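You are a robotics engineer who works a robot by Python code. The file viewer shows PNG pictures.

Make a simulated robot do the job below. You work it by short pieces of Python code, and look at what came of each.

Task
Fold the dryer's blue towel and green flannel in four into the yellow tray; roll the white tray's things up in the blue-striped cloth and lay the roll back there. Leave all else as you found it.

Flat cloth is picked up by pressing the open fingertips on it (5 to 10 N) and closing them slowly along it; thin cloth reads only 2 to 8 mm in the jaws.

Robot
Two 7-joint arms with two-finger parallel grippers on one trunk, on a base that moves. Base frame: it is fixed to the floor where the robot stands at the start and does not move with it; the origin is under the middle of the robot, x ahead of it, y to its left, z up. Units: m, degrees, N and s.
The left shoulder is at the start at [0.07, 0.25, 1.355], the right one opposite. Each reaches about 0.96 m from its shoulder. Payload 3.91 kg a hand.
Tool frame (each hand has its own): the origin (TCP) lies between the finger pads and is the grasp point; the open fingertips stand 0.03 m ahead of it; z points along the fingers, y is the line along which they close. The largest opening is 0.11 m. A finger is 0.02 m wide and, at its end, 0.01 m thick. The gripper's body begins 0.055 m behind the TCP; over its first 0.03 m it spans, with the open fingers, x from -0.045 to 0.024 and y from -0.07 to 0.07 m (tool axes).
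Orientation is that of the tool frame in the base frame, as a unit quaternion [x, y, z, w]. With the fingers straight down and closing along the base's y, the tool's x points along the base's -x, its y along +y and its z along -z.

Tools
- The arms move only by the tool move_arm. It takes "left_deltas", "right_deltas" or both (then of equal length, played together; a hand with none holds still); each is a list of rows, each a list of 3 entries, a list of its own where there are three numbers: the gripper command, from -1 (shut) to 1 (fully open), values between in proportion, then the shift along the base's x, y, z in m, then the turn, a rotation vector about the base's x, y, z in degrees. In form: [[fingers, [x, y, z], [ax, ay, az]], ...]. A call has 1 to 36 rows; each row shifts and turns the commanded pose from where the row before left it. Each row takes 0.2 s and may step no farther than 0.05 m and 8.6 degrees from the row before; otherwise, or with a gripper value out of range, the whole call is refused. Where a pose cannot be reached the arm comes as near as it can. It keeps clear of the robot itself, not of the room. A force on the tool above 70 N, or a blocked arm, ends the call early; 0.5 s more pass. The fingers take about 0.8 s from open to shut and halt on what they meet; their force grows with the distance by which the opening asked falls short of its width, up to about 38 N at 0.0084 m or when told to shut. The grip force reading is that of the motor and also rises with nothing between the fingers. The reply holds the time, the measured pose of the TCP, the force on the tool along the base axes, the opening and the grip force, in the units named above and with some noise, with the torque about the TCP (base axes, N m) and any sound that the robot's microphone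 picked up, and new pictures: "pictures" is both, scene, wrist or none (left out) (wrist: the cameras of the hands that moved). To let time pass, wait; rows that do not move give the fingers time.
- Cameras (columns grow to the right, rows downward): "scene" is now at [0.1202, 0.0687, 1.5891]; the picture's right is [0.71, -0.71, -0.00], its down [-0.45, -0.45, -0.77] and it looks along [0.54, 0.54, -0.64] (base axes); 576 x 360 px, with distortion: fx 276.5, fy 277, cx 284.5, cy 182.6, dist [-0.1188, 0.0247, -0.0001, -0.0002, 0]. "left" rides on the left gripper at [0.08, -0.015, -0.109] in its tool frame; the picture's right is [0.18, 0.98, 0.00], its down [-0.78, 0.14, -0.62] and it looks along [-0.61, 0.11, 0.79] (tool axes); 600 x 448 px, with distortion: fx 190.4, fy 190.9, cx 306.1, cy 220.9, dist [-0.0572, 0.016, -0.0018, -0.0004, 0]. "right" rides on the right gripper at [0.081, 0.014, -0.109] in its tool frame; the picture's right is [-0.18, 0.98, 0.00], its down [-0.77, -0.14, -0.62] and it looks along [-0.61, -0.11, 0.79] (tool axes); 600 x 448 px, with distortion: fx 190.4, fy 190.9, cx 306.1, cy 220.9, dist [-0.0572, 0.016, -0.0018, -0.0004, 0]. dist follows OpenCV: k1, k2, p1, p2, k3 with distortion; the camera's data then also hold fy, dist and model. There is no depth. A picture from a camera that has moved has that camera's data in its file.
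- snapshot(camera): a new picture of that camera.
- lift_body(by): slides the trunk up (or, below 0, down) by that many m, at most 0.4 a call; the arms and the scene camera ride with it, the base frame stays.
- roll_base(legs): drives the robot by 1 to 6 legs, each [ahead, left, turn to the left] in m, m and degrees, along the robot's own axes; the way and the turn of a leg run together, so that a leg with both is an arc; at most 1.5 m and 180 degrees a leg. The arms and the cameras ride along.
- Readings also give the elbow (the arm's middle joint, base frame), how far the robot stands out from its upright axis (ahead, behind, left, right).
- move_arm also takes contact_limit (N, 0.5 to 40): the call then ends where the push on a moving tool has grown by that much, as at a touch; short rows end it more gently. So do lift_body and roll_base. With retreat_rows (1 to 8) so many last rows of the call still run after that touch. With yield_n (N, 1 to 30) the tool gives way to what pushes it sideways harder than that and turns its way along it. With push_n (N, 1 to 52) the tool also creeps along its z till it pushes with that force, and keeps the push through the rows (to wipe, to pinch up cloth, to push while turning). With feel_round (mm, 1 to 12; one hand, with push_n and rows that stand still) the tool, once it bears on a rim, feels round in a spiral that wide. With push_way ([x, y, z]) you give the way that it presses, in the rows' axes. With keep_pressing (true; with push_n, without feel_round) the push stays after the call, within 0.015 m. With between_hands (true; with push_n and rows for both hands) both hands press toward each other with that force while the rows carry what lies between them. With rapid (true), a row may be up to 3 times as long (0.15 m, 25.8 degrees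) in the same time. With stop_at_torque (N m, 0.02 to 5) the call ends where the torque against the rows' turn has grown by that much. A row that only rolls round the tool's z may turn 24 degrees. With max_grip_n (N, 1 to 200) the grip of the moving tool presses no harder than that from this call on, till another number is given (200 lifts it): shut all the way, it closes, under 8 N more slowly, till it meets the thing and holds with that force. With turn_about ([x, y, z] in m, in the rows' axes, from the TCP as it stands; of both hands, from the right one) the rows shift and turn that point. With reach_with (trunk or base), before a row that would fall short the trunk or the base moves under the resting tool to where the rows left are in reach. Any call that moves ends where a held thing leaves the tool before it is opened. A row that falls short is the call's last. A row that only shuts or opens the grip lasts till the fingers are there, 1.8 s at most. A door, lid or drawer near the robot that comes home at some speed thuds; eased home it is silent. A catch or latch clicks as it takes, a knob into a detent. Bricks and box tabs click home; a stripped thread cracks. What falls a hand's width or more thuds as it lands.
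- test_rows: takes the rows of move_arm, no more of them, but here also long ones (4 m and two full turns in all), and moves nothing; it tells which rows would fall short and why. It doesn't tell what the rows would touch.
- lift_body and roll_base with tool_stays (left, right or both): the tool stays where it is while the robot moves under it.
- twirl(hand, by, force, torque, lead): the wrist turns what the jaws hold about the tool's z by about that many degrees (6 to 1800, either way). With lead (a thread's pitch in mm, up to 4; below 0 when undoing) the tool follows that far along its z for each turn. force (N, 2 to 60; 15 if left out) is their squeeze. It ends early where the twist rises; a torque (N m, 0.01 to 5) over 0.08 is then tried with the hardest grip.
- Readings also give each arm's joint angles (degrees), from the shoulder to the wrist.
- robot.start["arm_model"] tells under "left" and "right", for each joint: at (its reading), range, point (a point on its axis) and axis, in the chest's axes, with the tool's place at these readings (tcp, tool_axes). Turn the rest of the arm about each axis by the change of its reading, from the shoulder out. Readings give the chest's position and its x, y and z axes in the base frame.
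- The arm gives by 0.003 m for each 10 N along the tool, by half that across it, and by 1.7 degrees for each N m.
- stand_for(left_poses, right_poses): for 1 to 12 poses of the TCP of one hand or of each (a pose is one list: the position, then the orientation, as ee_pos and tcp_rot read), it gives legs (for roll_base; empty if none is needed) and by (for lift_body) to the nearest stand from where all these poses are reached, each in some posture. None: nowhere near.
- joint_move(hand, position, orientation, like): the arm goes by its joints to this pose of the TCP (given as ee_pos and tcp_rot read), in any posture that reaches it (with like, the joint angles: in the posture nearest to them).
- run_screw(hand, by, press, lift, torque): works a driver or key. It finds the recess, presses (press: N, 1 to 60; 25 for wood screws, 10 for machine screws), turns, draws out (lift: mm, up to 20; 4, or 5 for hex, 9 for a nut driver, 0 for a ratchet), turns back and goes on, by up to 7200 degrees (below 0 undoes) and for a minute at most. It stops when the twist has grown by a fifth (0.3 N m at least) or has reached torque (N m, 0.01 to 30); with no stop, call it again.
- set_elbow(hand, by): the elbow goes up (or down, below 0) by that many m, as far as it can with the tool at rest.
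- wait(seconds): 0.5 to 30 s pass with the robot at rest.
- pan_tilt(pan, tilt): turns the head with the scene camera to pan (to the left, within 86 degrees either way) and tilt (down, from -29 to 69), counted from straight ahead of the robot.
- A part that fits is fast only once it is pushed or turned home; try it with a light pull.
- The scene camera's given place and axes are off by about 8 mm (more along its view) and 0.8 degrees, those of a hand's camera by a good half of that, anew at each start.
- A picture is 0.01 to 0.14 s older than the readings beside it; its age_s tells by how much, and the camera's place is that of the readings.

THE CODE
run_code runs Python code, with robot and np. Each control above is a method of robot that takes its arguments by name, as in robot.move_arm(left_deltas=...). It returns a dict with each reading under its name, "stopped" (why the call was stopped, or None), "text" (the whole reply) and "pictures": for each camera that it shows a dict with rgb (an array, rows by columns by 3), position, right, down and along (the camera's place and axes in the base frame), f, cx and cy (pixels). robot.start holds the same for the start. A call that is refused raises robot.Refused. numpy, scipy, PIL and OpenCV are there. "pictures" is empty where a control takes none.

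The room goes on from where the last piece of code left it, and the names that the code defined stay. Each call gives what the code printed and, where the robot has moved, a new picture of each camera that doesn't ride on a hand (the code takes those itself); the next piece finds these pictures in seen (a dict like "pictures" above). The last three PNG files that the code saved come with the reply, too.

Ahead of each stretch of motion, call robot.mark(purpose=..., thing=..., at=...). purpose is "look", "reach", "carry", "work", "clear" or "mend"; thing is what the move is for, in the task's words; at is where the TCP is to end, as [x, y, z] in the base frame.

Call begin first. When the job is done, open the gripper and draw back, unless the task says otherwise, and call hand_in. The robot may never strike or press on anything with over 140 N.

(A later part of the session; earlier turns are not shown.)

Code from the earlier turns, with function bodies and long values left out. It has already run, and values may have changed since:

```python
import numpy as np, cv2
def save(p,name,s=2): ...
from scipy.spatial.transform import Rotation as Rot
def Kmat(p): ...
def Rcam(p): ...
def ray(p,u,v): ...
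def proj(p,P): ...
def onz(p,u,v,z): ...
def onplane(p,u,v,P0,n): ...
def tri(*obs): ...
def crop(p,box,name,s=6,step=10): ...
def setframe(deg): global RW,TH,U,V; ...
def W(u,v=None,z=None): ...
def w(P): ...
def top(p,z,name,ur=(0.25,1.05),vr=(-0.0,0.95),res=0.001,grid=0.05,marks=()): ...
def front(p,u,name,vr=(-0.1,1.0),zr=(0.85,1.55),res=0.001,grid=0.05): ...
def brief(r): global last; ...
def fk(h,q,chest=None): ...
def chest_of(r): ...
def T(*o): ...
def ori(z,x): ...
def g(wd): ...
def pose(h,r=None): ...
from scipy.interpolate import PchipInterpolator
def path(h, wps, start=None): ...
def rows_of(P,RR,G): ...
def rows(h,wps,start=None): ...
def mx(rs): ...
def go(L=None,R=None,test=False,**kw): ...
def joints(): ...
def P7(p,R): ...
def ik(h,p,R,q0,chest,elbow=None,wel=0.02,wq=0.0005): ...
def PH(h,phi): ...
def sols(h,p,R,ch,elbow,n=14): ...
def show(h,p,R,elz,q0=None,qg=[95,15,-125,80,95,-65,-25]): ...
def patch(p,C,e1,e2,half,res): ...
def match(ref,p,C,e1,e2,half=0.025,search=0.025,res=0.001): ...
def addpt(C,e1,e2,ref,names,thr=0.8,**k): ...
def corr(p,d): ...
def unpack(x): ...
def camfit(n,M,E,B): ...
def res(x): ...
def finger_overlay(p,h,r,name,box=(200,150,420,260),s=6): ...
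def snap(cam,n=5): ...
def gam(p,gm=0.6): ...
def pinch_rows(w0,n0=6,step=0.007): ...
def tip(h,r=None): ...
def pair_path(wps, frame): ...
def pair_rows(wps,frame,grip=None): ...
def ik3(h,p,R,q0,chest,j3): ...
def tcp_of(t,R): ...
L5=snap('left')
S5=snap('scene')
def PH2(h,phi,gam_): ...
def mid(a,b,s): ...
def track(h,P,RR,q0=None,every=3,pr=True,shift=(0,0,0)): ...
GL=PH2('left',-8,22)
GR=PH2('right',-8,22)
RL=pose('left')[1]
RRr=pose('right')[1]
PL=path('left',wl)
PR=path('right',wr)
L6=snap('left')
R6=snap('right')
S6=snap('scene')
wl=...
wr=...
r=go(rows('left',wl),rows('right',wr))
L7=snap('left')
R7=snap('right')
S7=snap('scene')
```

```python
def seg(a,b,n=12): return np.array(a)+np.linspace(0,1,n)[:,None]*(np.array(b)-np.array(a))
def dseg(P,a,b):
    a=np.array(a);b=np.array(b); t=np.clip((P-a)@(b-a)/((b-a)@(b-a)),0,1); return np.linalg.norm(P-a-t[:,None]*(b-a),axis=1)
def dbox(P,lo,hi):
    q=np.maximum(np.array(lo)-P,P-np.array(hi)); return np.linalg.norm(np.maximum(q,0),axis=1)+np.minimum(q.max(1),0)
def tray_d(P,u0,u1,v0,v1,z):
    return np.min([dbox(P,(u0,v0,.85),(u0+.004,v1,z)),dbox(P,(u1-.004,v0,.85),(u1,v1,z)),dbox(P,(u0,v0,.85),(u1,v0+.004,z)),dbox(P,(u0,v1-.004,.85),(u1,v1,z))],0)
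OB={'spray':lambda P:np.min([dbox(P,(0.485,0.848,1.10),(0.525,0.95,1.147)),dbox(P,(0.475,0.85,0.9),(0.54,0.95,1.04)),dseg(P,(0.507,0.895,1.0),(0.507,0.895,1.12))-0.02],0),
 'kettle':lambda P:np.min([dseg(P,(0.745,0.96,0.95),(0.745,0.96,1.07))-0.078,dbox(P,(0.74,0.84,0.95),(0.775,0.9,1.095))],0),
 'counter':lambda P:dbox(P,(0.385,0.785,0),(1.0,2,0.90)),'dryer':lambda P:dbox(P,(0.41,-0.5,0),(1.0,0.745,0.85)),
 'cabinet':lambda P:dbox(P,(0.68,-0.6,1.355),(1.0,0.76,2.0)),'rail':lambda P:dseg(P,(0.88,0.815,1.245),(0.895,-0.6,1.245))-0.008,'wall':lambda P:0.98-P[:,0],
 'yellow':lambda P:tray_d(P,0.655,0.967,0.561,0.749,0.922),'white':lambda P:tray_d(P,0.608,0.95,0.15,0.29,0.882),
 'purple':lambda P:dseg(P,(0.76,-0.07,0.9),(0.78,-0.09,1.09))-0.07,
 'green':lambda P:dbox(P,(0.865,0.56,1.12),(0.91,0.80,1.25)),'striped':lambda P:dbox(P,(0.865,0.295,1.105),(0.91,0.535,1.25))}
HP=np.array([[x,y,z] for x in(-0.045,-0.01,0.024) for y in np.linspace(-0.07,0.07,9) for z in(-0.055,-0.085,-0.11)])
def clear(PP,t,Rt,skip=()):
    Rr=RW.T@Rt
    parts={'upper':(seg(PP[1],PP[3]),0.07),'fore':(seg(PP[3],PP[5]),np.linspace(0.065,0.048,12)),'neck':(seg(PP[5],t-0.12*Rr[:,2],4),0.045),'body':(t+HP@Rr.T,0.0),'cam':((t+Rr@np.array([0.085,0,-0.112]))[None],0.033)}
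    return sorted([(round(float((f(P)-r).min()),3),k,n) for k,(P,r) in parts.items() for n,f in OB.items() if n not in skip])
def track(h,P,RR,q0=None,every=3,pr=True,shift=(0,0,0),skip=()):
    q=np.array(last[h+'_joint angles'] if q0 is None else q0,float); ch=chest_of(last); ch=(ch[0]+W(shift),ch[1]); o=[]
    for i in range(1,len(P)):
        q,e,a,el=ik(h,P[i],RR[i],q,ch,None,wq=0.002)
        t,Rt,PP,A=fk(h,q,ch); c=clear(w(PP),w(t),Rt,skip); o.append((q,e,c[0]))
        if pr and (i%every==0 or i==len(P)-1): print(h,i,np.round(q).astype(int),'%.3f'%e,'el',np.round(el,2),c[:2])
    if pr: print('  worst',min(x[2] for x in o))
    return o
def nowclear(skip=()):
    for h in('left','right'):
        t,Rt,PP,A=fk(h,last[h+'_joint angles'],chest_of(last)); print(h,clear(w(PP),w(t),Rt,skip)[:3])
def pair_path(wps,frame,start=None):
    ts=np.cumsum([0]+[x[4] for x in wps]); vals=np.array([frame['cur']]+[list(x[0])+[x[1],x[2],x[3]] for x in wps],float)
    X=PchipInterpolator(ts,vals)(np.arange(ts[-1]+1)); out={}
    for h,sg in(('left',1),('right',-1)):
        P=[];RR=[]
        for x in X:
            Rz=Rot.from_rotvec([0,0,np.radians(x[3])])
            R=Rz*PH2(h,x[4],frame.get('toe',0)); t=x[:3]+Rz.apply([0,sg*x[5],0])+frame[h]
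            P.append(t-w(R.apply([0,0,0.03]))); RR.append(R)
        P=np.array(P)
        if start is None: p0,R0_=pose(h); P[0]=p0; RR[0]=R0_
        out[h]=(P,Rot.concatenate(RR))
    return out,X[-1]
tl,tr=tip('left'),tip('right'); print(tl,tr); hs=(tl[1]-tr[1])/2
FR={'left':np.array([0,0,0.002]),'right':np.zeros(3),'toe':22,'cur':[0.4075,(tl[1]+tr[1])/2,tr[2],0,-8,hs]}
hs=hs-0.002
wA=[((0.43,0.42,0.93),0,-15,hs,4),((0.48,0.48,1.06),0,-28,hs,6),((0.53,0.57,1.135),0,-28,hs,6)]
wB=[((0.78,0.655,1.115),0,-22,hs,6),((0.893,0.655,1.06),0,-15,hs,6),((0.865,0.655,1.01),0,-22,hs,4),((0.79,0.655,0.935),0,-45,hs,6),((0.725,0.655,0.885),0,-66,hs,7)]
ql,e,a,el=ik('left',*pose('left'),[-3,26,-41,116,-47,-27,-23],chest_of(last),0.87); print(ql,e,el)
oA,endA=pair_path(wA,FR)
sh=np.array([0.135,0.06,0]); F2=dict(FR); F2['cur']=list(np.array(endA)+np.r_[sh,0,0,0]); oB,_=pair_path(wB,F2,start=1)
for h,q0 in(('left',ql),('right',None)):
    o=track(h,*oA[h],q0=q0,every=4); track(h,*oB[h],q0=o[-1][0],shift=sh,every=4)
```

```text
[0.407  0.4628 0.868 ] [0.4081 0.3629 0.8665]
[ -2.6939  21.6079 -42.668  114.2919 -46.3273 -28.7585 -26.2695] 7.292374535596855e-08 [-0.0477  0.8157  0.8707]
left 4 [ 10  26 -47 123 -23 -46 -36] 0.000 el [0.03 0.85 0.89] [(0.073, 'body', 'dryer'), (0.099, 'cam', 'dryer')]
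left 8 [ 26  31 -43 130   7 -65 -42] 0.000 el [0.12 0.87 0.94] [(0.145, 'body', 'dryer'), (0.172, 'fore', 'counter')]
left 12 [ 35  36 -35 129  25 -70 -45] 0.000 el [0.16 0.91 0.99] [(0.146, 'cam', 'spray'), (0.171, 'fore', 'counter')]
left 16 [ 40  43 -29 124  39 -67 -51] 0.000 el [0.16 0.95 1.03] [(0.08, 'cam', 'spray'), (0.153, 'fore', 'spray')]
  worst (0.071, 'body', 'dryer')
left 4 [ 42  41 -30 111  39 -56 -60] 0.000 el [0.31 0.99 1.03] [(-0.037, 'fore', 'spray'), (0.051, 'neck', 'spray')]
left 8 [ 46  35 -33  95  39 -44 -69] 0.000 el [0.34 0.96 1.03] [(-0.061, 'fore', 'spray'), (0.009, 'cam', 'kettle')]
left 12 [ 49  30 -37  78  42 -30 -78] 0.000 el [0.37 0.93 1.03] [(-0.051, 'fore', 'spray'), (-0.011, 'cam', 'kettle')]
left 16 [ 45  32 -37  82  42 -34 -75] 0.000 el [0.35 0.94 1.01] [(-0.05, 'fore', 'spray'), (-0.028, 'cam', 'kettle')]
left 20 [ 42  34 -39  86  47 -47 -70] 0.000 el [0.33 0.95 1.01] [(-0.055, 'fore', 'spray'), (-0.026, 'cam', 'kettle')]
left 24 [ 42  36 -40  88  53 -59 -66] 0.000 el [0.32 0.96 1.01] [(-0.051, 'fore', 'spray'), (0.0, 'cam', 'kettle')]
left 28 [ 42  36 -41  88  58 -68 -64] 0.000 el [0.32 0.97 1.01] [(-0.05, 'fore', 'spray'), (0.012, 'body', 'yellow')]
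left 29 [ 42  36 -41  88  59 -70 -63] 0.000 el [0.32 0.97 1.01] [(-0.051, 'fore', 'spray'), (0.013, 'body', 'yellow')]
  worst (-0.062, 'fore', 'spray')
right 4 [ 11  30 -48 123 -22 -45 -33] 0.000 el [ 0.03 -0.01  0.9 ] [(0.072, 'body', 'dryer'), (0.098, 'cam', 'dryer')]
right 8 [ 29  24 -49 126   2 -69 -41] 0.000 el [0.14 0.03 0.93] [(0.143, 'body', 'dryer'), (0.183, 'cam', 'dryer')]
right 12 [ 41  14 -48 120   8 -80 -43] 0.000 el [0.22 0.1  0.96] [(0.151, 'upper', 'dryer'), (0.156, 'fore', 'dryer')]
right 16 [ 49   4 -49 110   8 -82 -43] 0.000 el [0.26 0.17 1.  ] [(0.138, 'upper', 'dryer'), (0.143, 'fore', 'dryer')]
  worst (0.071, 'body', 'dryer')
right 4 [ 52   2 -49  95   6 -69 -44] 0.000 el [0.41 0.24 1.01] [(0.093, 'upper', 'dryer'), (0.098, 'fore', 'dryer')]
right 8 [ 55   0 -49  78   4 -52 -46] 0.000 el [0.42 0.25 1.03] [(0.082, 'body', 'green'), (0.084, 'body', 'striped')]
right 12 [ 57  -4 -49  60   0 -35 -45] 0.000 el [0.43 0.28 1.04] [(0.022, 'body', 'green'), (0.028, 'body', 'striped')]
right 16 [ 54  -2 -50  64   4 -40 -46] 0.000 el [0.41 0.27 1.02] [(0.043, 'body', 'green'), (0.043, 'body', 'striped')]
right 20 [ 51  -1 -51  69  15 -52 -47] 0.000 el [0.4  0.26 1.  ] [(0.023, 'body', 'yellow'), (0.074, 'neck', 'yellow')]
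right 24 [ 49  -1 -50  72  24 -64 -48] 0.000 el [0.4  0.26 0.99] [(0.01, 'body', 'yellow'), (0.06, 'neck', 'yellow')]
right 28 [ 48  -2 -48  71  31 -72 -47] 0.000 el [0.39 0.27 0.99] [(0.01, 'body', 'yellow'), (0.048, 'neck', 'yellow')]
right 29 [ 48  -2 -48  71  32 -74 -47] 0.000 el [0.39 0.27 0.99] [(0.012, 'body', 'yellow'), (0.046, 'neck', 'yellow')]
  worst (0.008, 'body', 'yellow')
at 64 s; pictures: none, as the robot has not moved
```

```python
def pair_path(wps,frame,start=None):
    ts=np.cumsum([0]+[x[4] for x in wps]); vals=np.array([frame['cur']]+[list(x[0])+[x[1],x[2],x[3]] for x in wps],float)
    X=PchipInterpolator(ts,vals)(np.arange(ts[-1]+1)); out={}
    for k,(h,sg) in enumerate((('left',1),('right',-1))):
        P=[];RR=[]
        for x in X:
            Rz=Rot.from_rotvec([0,0,np.radians(x[3])])
            R=Rz*PH2(h,x[4],frame.get('toe',(0,0))[k]); t=x[:3]+Rz.apply([0,sg*x[5],0])+frame[h]
            P.append(t-w(R.apply([0,0,0.03]))); RR.append(R)
        P=np.array(P)
        if start is None: p0,R0_=pose(h); P[0]=p0; RR[0]=R0_
        out[h]=(P,Rot.concatenate(RR))
    return out,X[-1]
GL2=PH2('left',-8,2)
wl=[(tcp_of((0.407,0.463,0.866),GL),GL,g(0.03),2),(tcp_of((0.408,0.455,0.865),GL2),GL2,g(0.03),5),(tcp_of((0.409,0.455,0.868),GL2),GL2,-1,3),(None,None,-1,1)]
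PL=path('left',wl); o0=track('left',*PL[:2],every=4); go(rows_of(*PL),test=True)
hs=(0.455-tr[1])/2; vc=(0.455+tr[1])/2; print(hs,vc)
FR={'left':np.array([0,0,0.002]),'right':np.zeros(3),'toe':(2,22),'cur':[0.4085,vc,tr[2],0,-8,hs]}
hs-=0.002; VT=0.651
wA=[((0.43,0.42,0.93),0,-15,hs,4),((0.48,0.50,1.06),0,-28,hs,6),((0.525,0.63,1.135),0,-28,hs,6)]
wB=[((0.78,VT,1.115),0,-22,hs,6),((0.893,VT,1.06),0,-15,hs,6),((0.865,VT,1.01),0,-22,hs,4),((0.79,VT,0.935),0,-45,hs,6),((0.725,VT,0.885),0,-66,hs,7)]
oA,endA=pair_path(wA,FR,start=1)
sh=np.array([0.135,0.0,0]); F2=dict(FR); F2['cur']=list(np.array(endA)+np.r_[sh,0,0,0]); oB,_=pair_path(wB,F2,start=1)
for h,q0 in(('left',o0[-1][0]),('right',None)):
    o=track(h,*oA[h],q0=q0,every=4); track(h,*oB[h],q0=o[-1][0],shift=sh,every=4)
```

```text
left 4 [  65   23 -126  113  -35  -91   30] 0.000 el [0.29 0.82 1.08] [(0.081, 'body', 'dryer'), (0.089, 'cam', 'dryer')]
left 8 [  61   18 -120  110  -29 -102   26] 0.000 el [0.29 0.79 1.05] [(0.088, 'body', 'dryer'), (0.11, 'neck', 'dryer')]
left 11 [  61   18 -120  110  -29 -102   25] 0.000 el [0.29 0.79 1.05] [(0.088, 'body', 'dryer'), (0.109, 'neck', 'dryer')]
  worst (0.073, 'cam', 'dryer')
[(np.float64(0.0054), np.float64(4.0), 11)]
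every row is in reach
0.04605640314789661 0.4089435968521034
left 4 [  68   23 -113  119  -16  -99   20] 0.000 el [0.3  0.82 1.1 ] [(0.087, 'body', 'dryer'), (0.117, 'upper', 'spray')]
left 8 [  79   34 -102  128    7  -91   11] 0.000 el [0.29 0.88 1.18] [(0.125, 'upper', 'spray'), (0.13, 'fore', 'spray')]
left 12 [ 88  46 -97 130  21 -81   2] 0.000 el [0.25 0.95 1.23] [(0.173, 'fore', 'spray'), (0.177, 'cam', 'spray')]
left 16 [ 93  60 -95 128  29 -67  -9] 0.000 el [0.17 1.02 1.26] [(0.097, 'cam', 'spray'), (0.154, 'body', 'spray')]
  worst (0.085, 'body', 'dryer')
left 4 [ 90  57 -95 114  24 -57 -10] 0.000 el [0.33 1.   1.25] [(0.038, 'fore', 'spray'), (0.084, 'cam', 'spray')]
left 8 [ 86  49 -95  98  15 -47  -7] 0.000 el [0.37 0.97 1.23] [(-0.001, 'fore', 'spray'), (0.056, 'cam', 'kettle')]
left 12 [ 79  42 -93  82   4 -39  -1] 0.000 el [0.4  0.93 1.19] [(-0.042, 'fore', 'spray'), (0.022, 'cam', 'kettle')]
left 16 [ 79  43 -96  86  10 -41  -3] 0.000 el [0.39 0.94 1.19] [(-0.053, 'fore', 'spray'), (0.022, 'cam', 'kettle')]
left 20 [  82   45 -101   90   30  -44  -13] 0.000 el [0.38 0.95 1.2 ] [(-0.044, 'fore', 'spray'), (0.033, 'cam', 'kettle')]
left 24 [  84   45 -105   92   49  -48  -23] 0.000 el [0.38 0.95 1.21] [(-0.042, 'fore', 'spray'), (0.02, 'body', 'yellow')]
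left 28 [  85   45 -106   91   63  -52  -31] 0.000 el [0.39 0.95 1.22] [(-0.041, 'fore', 'spray'), (0.022, 'body', 'yellow')]
left 29 [  85   45 -106   91   66  -54  -33] 0.000 el [0.39 0.95 1.22] [(-0.041, 'fore', 'spray'), (0.024, 'body', 'yellow')]
  worst (-0.053, 'fore', 'spray')
right 4 [ 11  30 -49 123 -22 -45 -33] 0.000 el [ 0.03 -0.01  0.9 ] [(0.072, 'body', 'dryer'), (0.098, 'cam', 'dryer')]
right 8 [ 29  21 -49 125   0 -70 -41] 0.000 el [0.15 0.05 0.92] [(0.143, 'body', 'dryer'), (0.183, 'cam', 'dryer')]
right 12 [ 41   9 -50 117   5 -81 -43] 0.000 el [0.22 0.13 0.96] [(0.146, 'upper', 'dryer'), (0.151, 'fore', 'dryer')]
right 16 [ 50  -4 -52 103   3 -82 -41] 0.000 el [0.26 0.22 1.  ] [(0.141, 'upper', 'dryer'), (0.146, 'fore', 'dryer')]
  worst (0.071, 'body', 'dryer')
right 4 [ 54  -6 -51  88   2 -68 -43] 0.000 el [0.41 0.23 1.02] [(0.102, 'upper', 'dryer'), (0.107, 'fore', 'dryer')]
right 8 [ 57  -8 -51  70   0 -51 -43] 0.000 el [0.42 0.25 1.04] [(0.082, 'body', 'green'), (0.083, 'body', 'striped')]
right 12 [ 60 -11 -50  50  -6 -33 -40] 0.000 el [0.43 0.27 1.06] [(0.022, 'body', 'green'), (0.028, 'body', 'striped')]
right 16 [ 56 -10 -51  55  -1 -38 -42] 0.000 el [0.42 0.26 1.04] [(0.043, 'body', 'striped'), (0.044, 'body', 'green')]
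right 20 [ 53  -9 -51  61  11 -51 -45] 0.000 el [0.41 0.26 1.02] [(0.023, 'body', 'yellow'), (0.074, 'neck', 'yellow')]
right 24 [ 50  -9 -50  63  20 -62 -47] 0.000 el [0.4  0.26 1.01] [(0.011, 'body', 'yellow'), (0.06, 'neck', 'yellow')]
right 28 [ 49 -10 -48  63  26 -70 -47] 0.000 el [0.39 0.26 1.  ] [(0.011, 'body', 'yellow'), (0.048, 'neck', 'yellow')]
right 29 [ 49 -10 -47  63  28 -72 -47] 0.000 el [0.39 0.26 1.  ] [(0.012, 'body', 'yellow'), (0.046, 'neck', 'yellow')]
  worst (0.008, 'body', 'yellow')
at 64 s; pictures: scene
```

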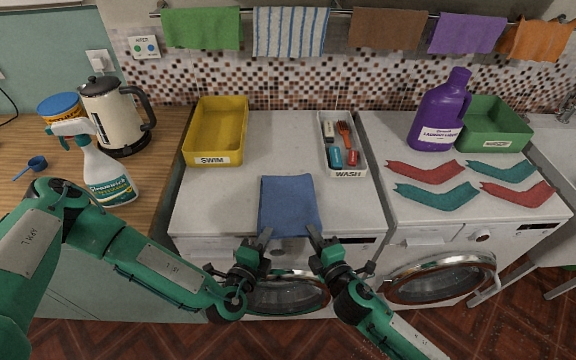

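```python
robot.mark(purpose='reach',thing='blue towel',at=list(W(0.38,0.456,0.872)))
r=go(rows_of(*PL)); joints()
L7=snap('left',3); save(gam(L7,.8),'l0.png')
if r['left_grip_width']>0.006:
    robot.mark(purpose='carry',thing='blue towel',at=list(W(0.5,0.67,1.15)))
    tl,tr=tip('left'),tip('right'); FR['cur']=[(tl[0]+tr[0])/2,(tl[1]+tr[1])/2,tr[2],0,-8,(tl[1]-tr[1])/2]
    Lr,Rr,end=pair_rows(wA,FR); print(mx(Lr),mx(Rr)); r=go(Lr,Rr); FR['cur']=list(end); joints(); nowclear()
    L8=snap('left'); R8=snap('right'); S8=snap('scene'); save(gam(L8,.8),'l.png'); save(gam(R8,.8),'r.png')
```

```text
t=67.5 stopped=None
 left room [0.3789 0.4558 0.8719] F [ 0.7 -0.2  0.1] w=0.0076 g=22.1
 right room [0.3805 0.3514 0.8704] F [-0.5 -0.5 -0.6] w=0.0095 g=37.6
left [56.9, 19.8, -115.7, 110.4, -32.2, -100.8, 20.9] elbow [0.2714 0.7982 1.031 ]
right [-3.2, 26.3, -41.5, 115.7, -46.7, -27.4, -22.6] elbow [-0.0558  0.017   0.8821]
chest [-0.1142  0.4327  1.2467]
(np.float64(0.0308), np.float64(2.86), 16) (np.float64(0.0307), np.float64(2.86), 16)
t=71.9 stopped=None
 left room [0.498  0.6764 1.1511] F [ 0.6 -0.3 -0.2] w=0.0076 g=21.8
 right room [0.5004 0.5759 1.1472] F [ 0.  -0.5 -1.2] w=0.0092 g=38.0
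left [86.5, 60.4, -86.9, 128.7, 28.5, -69.8, -11.3] elbow [0.1717 1.0187 1.235 ]
right [50.5, -3.5, -52.3, 104.4, 3.0, -82.3, -40.4] elbow [0.2662 0.22   1.0029]
chest [-0.1127  0.4351  1.2464]
left [(0.101, 'cam', 'spray'), (0.156, 'body', 'spray'), (0.16, 'neck', 'spray')]
right [(0.139, 'upper', 'dryer'), (0.144, 'fore', 'dryer'), (0.225, 'body', 'cabinet')]
at 72 s; pictures: scene, l0.png, l.png, r.png
```

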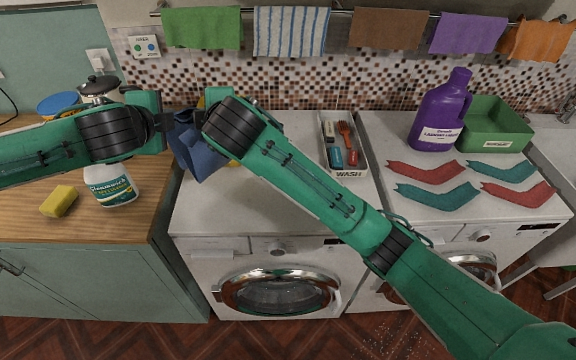

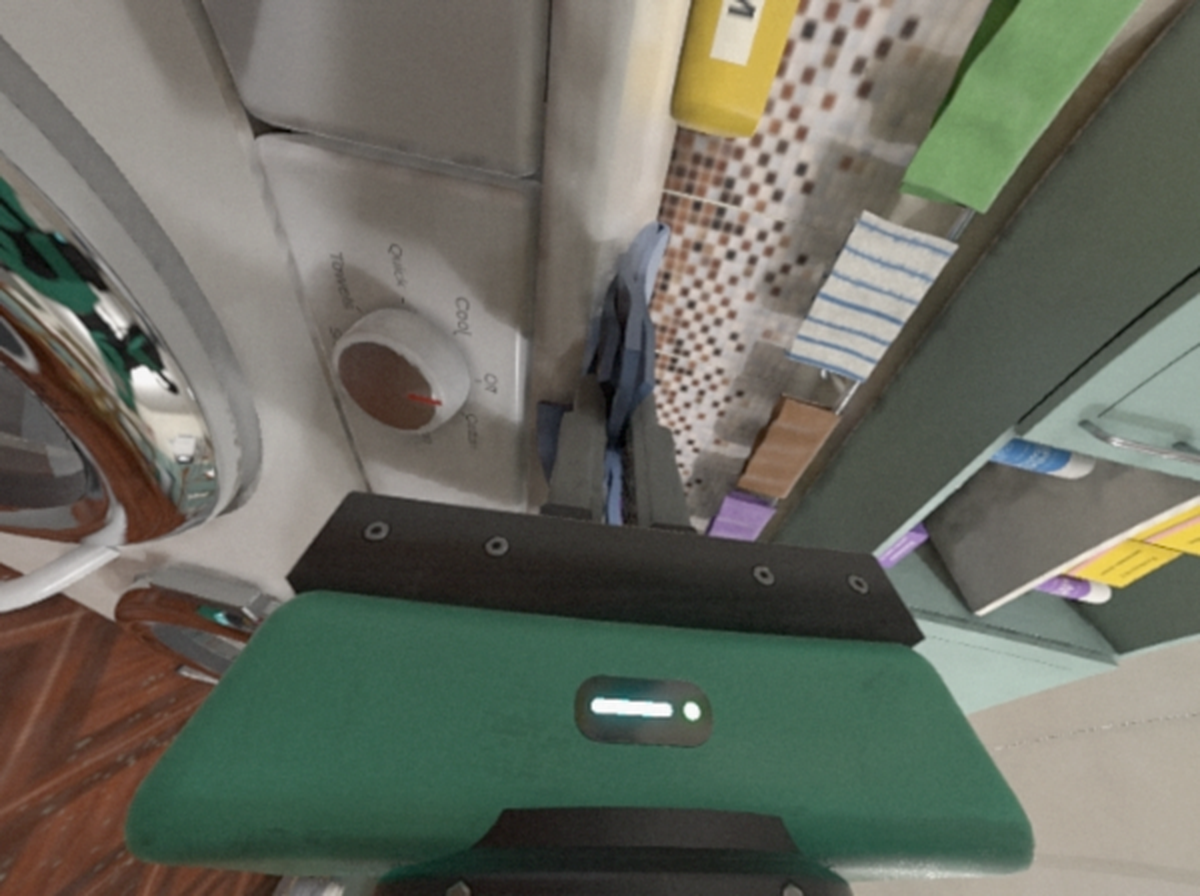

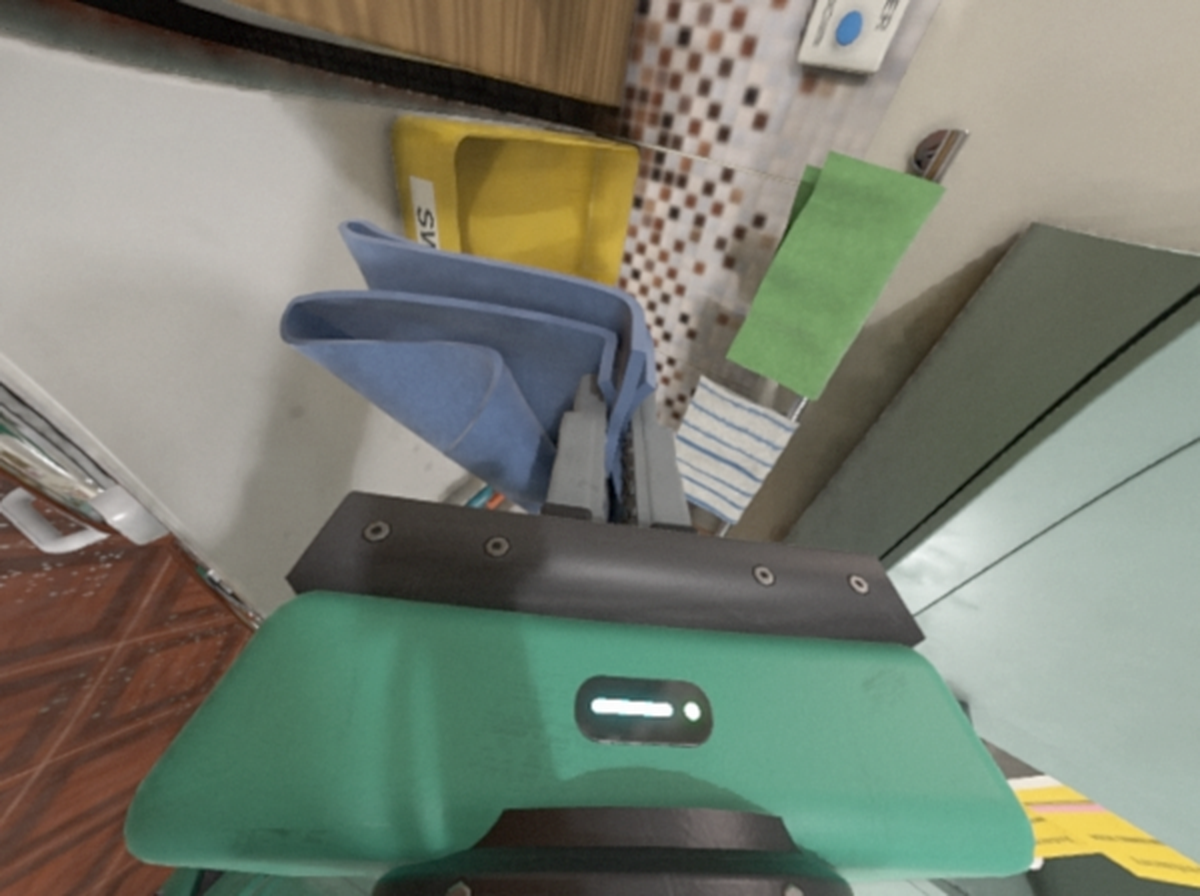

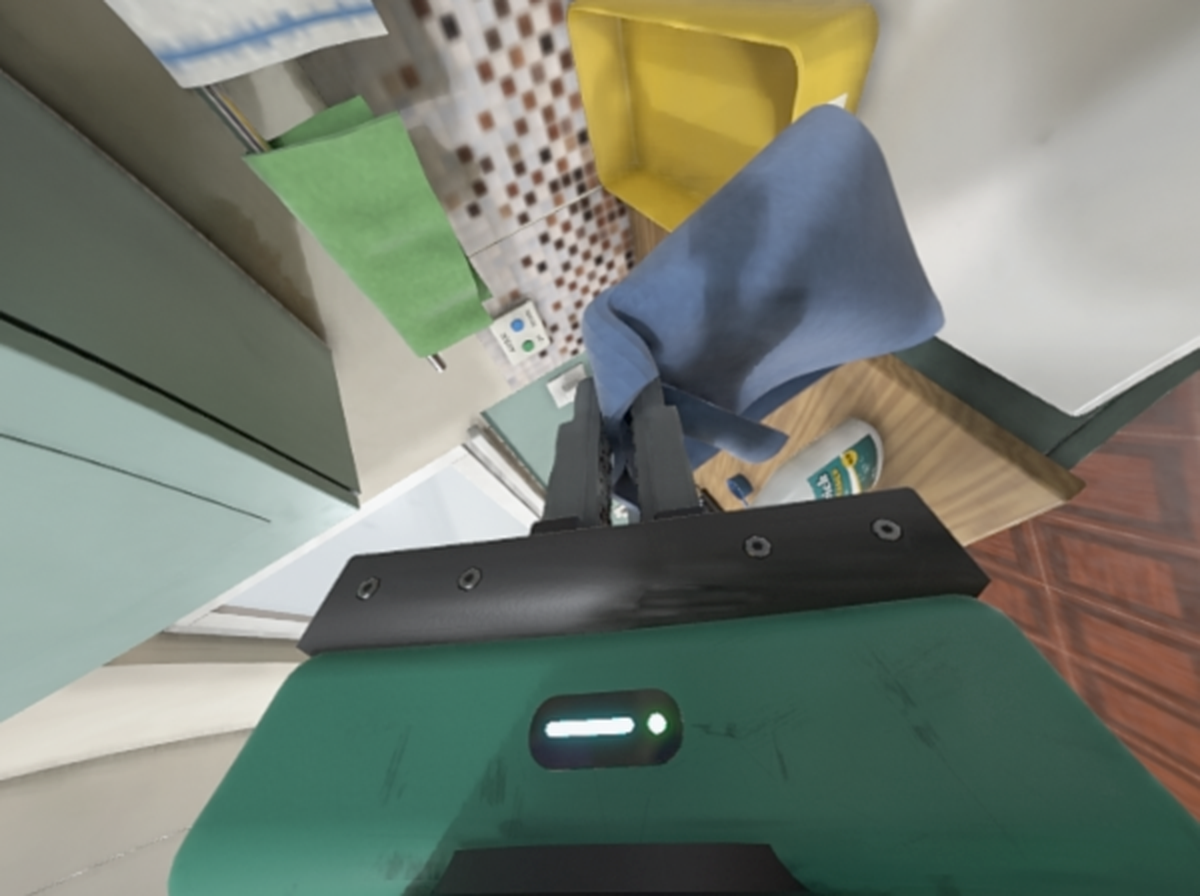

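```python
crop(S8,(150,80,260,200),'a.png',8); crop(gam(L8,.8),(130,100,340,270),'b.png',5); crop(gam(R8,.8),(280,40,490,250),'c.png',5)
print(robot.wait.__doc__ if hasattr(robot.wait,'__doc__') else '')
```

```text
None
at 72 s; pictures: a.png, b.png, c.png
```

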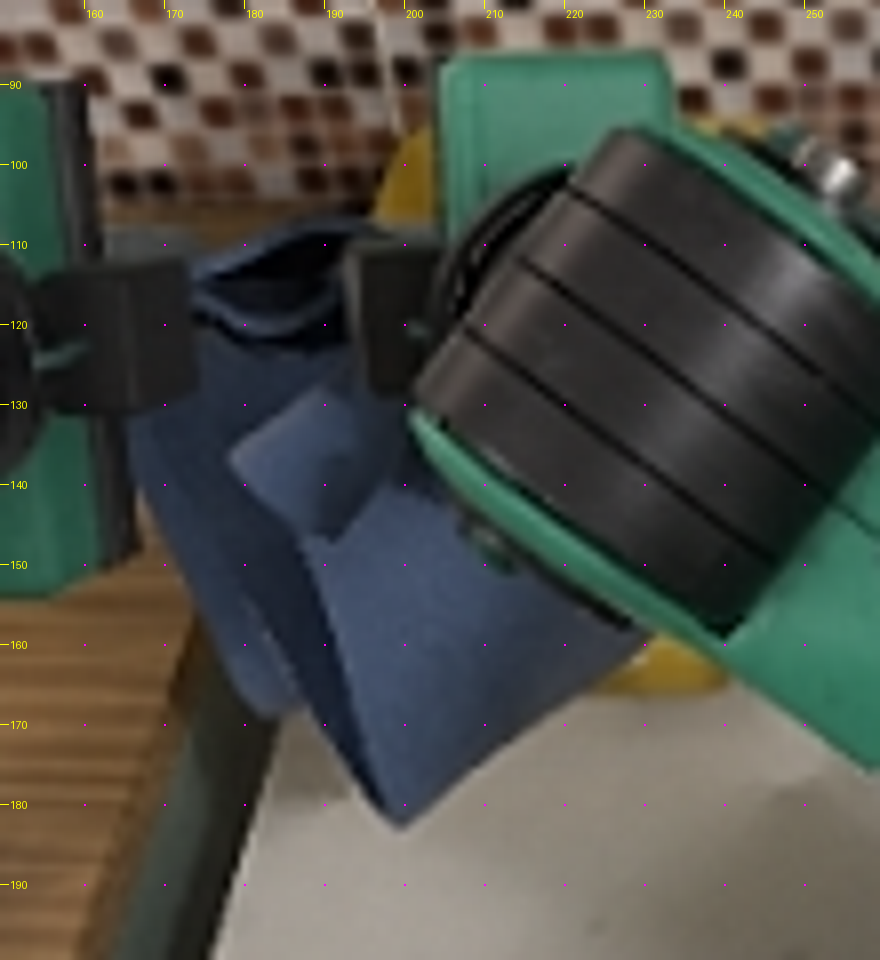

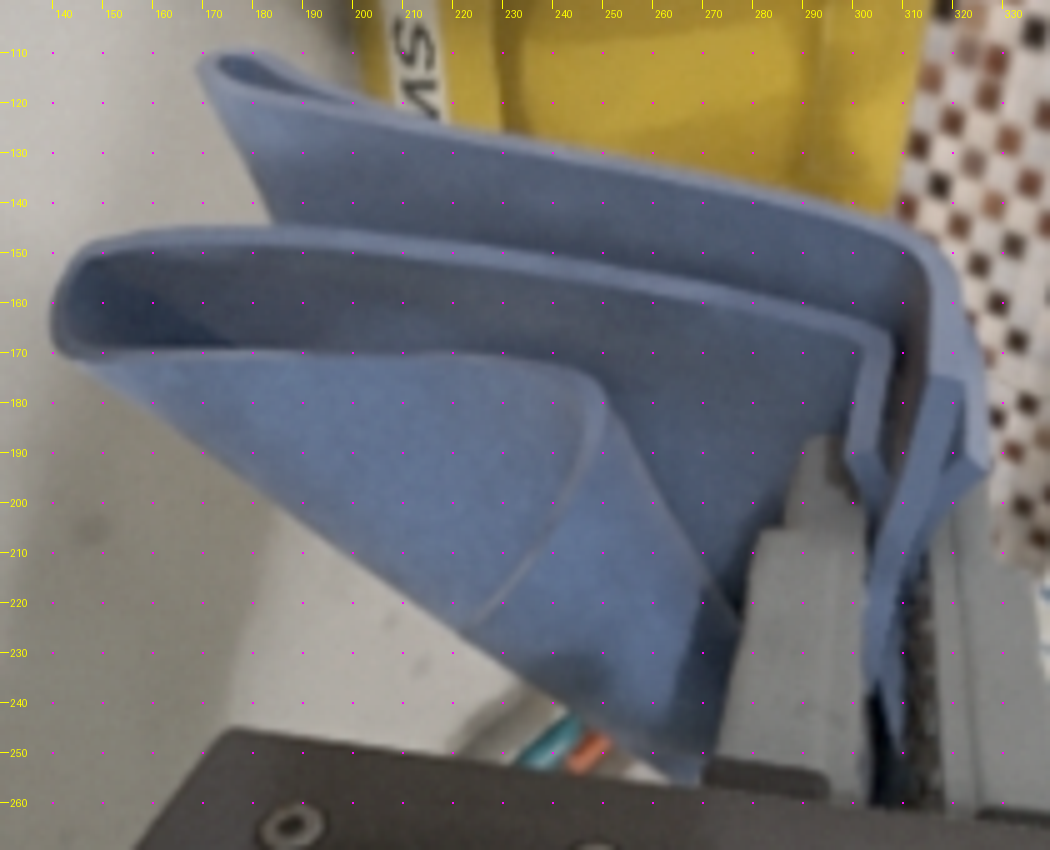

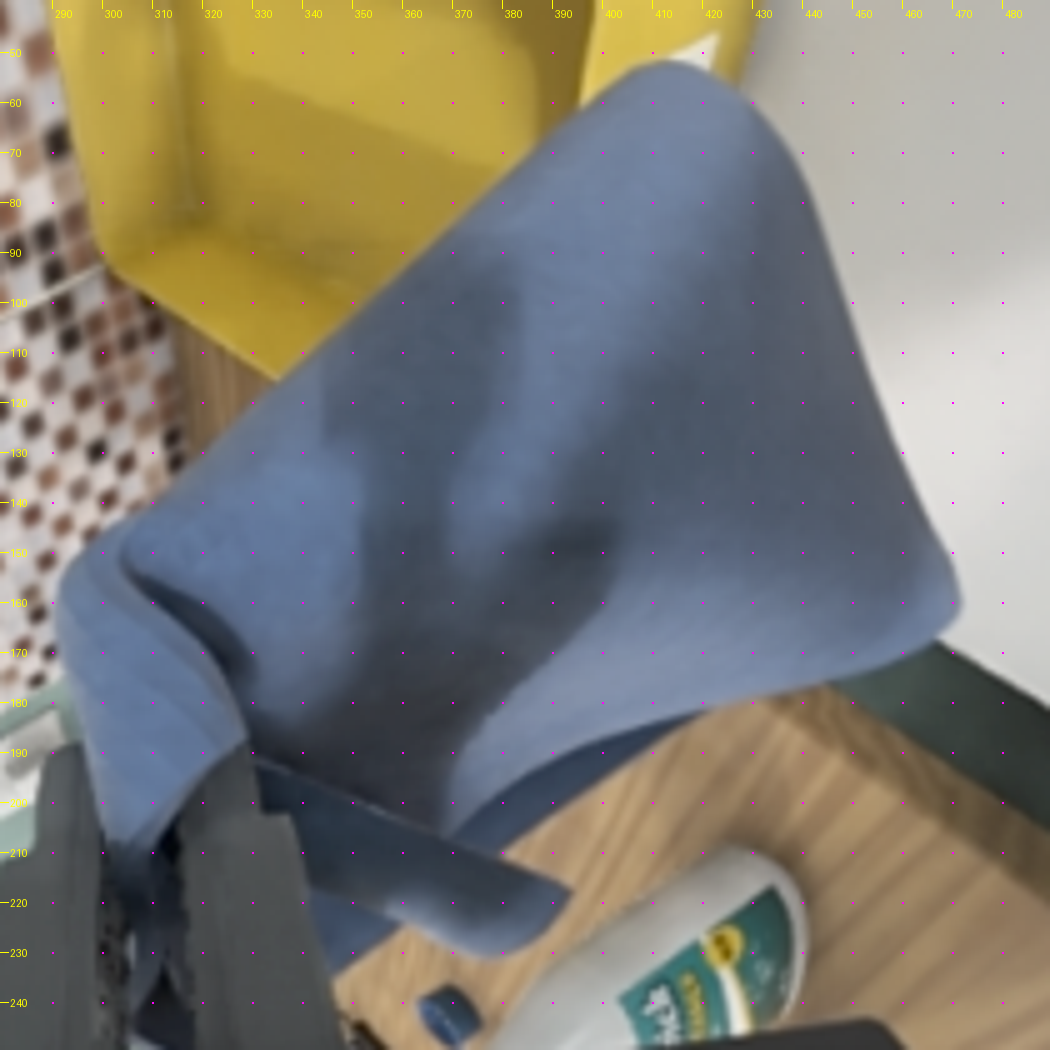

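```python
print('tip',T((S8,191,147),(L8,222,225),(R8,394,218)))
print('kink',T((S8,178,137),(L8,248,177),(R8,378,231)))
print('near tube L',T((S8,199.5,183),(L8,140,165),(R8,472,160)))
print('far tube L',T((S8,183,169),(L8,170,112)))
print('green bl',T((L8,415,76),(R8,245,161)),'green br',T((L8,363.5,178),(R8,200,56.5)),'green tl',T((L8,472,94),(R8,211,178)),'green tr',T((L8,408,199),(R8,122,79)))
print('green back bl',T((L8,403.5,83),(R8,245.5,148)))
print(tip('left'),tip('right'))
```

```text
tip (array([0.4853, 0.6329, 1.0742]), [0.0035, 0.0028, 0.0059])
kink (array([0.5039, 0.672 , 1.0823]), [0.0106, 0.0105, 0.0164])
near tube L (array([0.4912, 0.6423, 0.9462]), [0.0051, 0.0031, 0.0067])
far tube L (array([0.5378, 0.6952, 0.9547]), [0.0023, 0.0023])
green bl (array([0.8644, 0.7831, 1.1566]), [0.0029, 0.0029]) green br (array([0.8713, 0.5649, 1.1363]), [0.0047, 0.0047]) green tl (array([0.8636, 0.7776, 1.2539]), [0.005, 0.005]) green tr (array([0.8808, 0.5538, 1.2586]), [0.0021, 0.0021])
green back bl (array([0.8923, 0.7699, 1.1386]), [0.004, 0.004])
[0.5245 0.6753 1.1372] [0.525  0.5872 1.1342]
at 72 s; pictures: none, as the robot has not moved
```

```python
hs=FR['cur'][5]; VC=0.575
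wM=[((0.575,0.60,1.06),0,-28,hs,5),((0.50,0.585,1.02),0,-28,hs,5),((0.40,VC,0.965),0,-20,hs,6),((0.343,VC,0.885),0,-10,hs,6)]
oM,_=pair_path(wM,FR)
for h in('left','right'): track(h,*oM[h],every=4)
Lr,Rr,end=pair_rows(wM,FR); go(Lr,Rr,test=True)
```

```text
left 4 [ 81  53 -90 118  21 -65  -8] 0.000 el [0.21 0.99 1.2 ] [(0.082, 'cam', 'spray'), (0.131, 'fore', 'spray')]
left 8 [ 76  52 -92 123  14 -69  -3] 0.000 el [0.21 0.98 1.18] [(0.109, 'cam', 'spray'), (0.153, 'fore', 'spray')]
left 12 [ 70  54 -95 132   2 -77   3] 0.000 el [0.19 0.99 1.16] [(0.14, 'body', 'dryer'), (0.154, 'cam', 'counter')]
left 16 [  60   53 -102  137  -20  -85    9] 0.000 el [0.18 0.99 1.12] [(0.138, 'body', 'dryer'), (0.147, 'cam', 'counter')]
left 20 [  51   51 -108  134  -40  -89   15] 0.000 el [0.16 0.98 1.07] [(0.151, 'body', 'dryer'), (0.153, 'cam', 'counter')]
left 22 [  47   50 -111  129  -49  -91   18] 0.000 el [0.15 0.97 1.05] [(0.157, 'body', 'dryer'), (0.162, 'cam', 'counter')]
  worst (0.078, 'cam', 'spray')
right 4 [ 47   1 -52  98   4 -70 -42] 0.000 el [0.25 0.19 0.98] [(0.136, 'upper', 'dryer'), (0.141, 'fore', 'dryer')]
right 8 [ 41   4 -54 104   0 -70 -40] 0.000 el [0.22 0.17 0.95] [(0.143, 'upper', 'dryer'), (0.147, 'fore', 'dryer')]
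right 12 [ 33   8 -59 114  -9 -73 -36] 0.000 el [0.18 0.14 0.92] [(0.128, 'body', 'dryer'), (0.168, 'cam', 'dryer')]
right 16 [ 24  11 -66 119 -25 -68 -31] 0.000 el [0.12 0.12 0.89] [(0.124, 'body', 'dryer'), (0.149, 'cam', 'dryer')]
right 20 [ 17  14 -71 116 -43 -61 -22] 0.000 el [0.07 0.1  0.87] [(0.136, 'body', 'dryer'), (0.14, 'cam', 'dryer')]
right 22 [ 14  15 -73 112 -53 -57 -16] 0.000 el [0.05 0.09 0.87] [(0.14, 'cam', 'dryer'), (0.142, 'body', 'dryer')]
  worst (0.122, 'body', 'dryer')
[(np.float64(0.0283), np.float64(1.81), 22), (np.float64(0.0274), np.float64(1.81), 22)]
every row is in reach
at 72 s; pictures: scene
```

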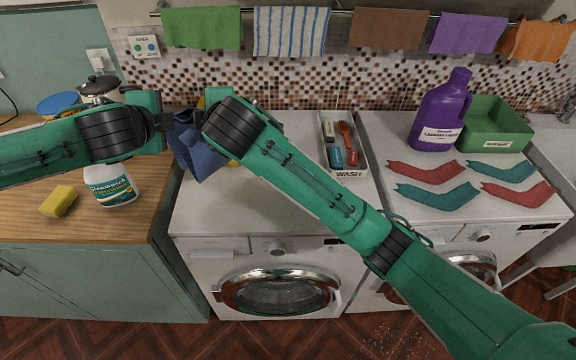

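```python
def look(box=(130,130,350,300),gm=.8):
    global LL,RR_,SS
    LL=snap('left'); RR_=snap('right'); SS=snap('scene'); save(gam(LL,gm),'l.png'); save(gam(RR_,gm),'r.png'); crop(SS,box,'s.png',4,20)
robot.mark(purpose='mend',thing='blue towel',at=list(W(0.315,0.62,0.89)))
r=go(Lr,Rr); FR['cur']=list(end); joints(); look()
```

```text
t=77.9 stopped=None
 left room [0.3144 0.6192 0.8929] F [ 0.8  0.  -0.1] w=0.0076 g=21.6
 right room [0.316  0.5184 0.8909] F [-0.2 -0.7 -0.8] w=0.0092 g=38.2
left [46.7, 49.3, -111.2, 129.4, -48.3, -91.0, 17.9] elbow [0.1529 0.9726 1.0529]
right [12.8, 15.4, -72.5, 113.0, -53.6, -57.1, -17.0] elbow [0.0418 0.0943 0.867 ]
chest [-0.1143  0.4346  1.2462]
at 78 s; pictures: scene, l.png, r.png, s.png
```

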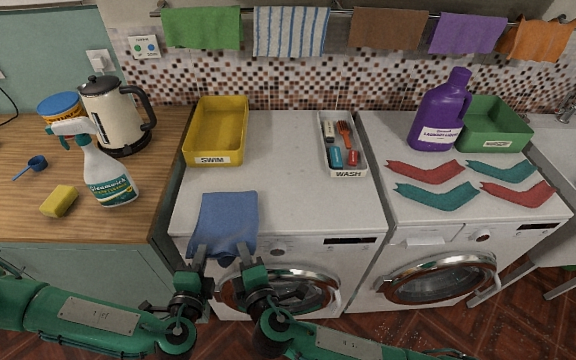

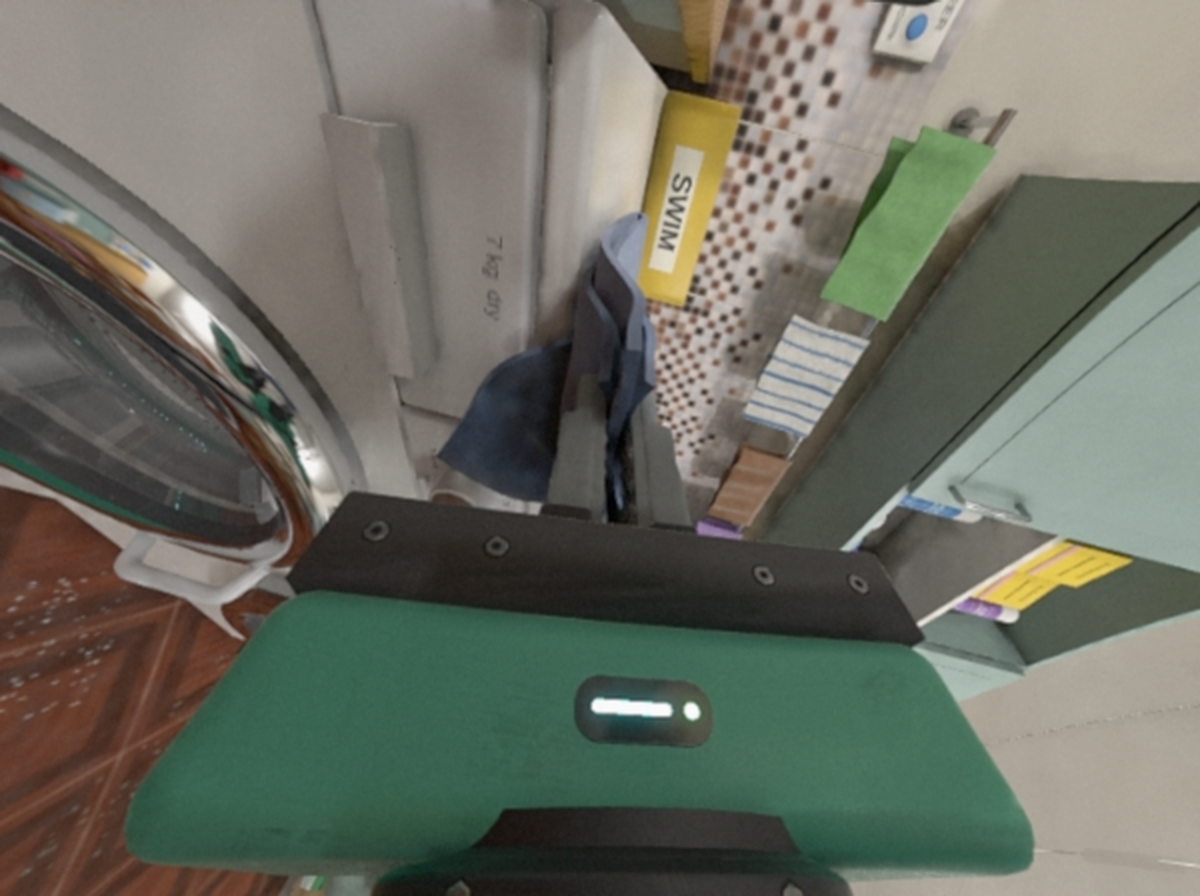

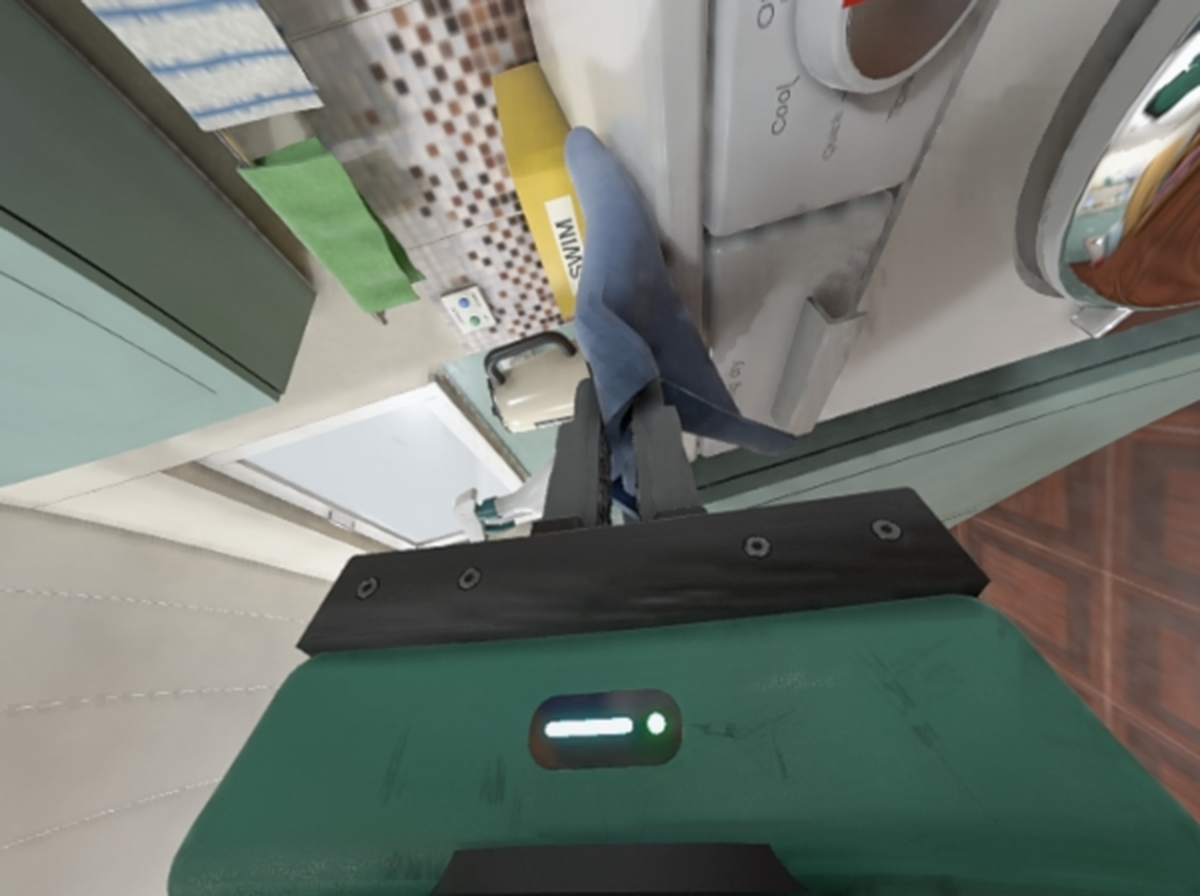

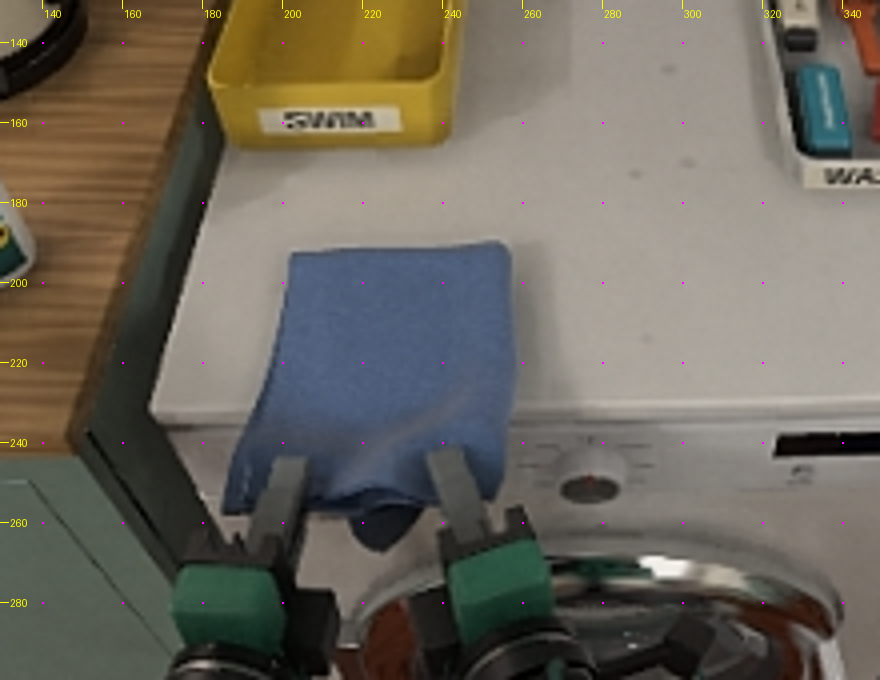

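```python
robot.mark(purpose='mend',thing='blue towel',at=list(W(0.383,0.62,0.88)))
wM=[((0.36,VC,0.874),0,-8,hs+0.002,3),((0.412,VC,0.876),0,-8,hs+0.003,8)]
Lr,Rr,end=pair_rows(wM,FR); r=go(Lr,Rr); FR['cur']=list(end); joints(); look()
```

```text
t=80.6 stopped=None
 left room [0.3815 0.6222 0.8844] F [-2.5 -0.9  6.3] w=0.0073 g=21.3
 right room [0.3835 0.5167 0.8803] F [-1.3  0.4  1. ] w=0.0092 g=37.9
left [50.4, 48.0, -108.1, 120.9, -45.0, -83.8, 21.6] elbow [0.1703 0.9649 1.0629]
right [18.4, 14.8, -69.5, 104.9, -51.8, -50.7, -12.5] elbow [0.08   0.0975 0.878 ]
chest [-0.1152  0.4342  1.2472]
at 81 s; pictures: scene, l.png, r.png, s.png
```

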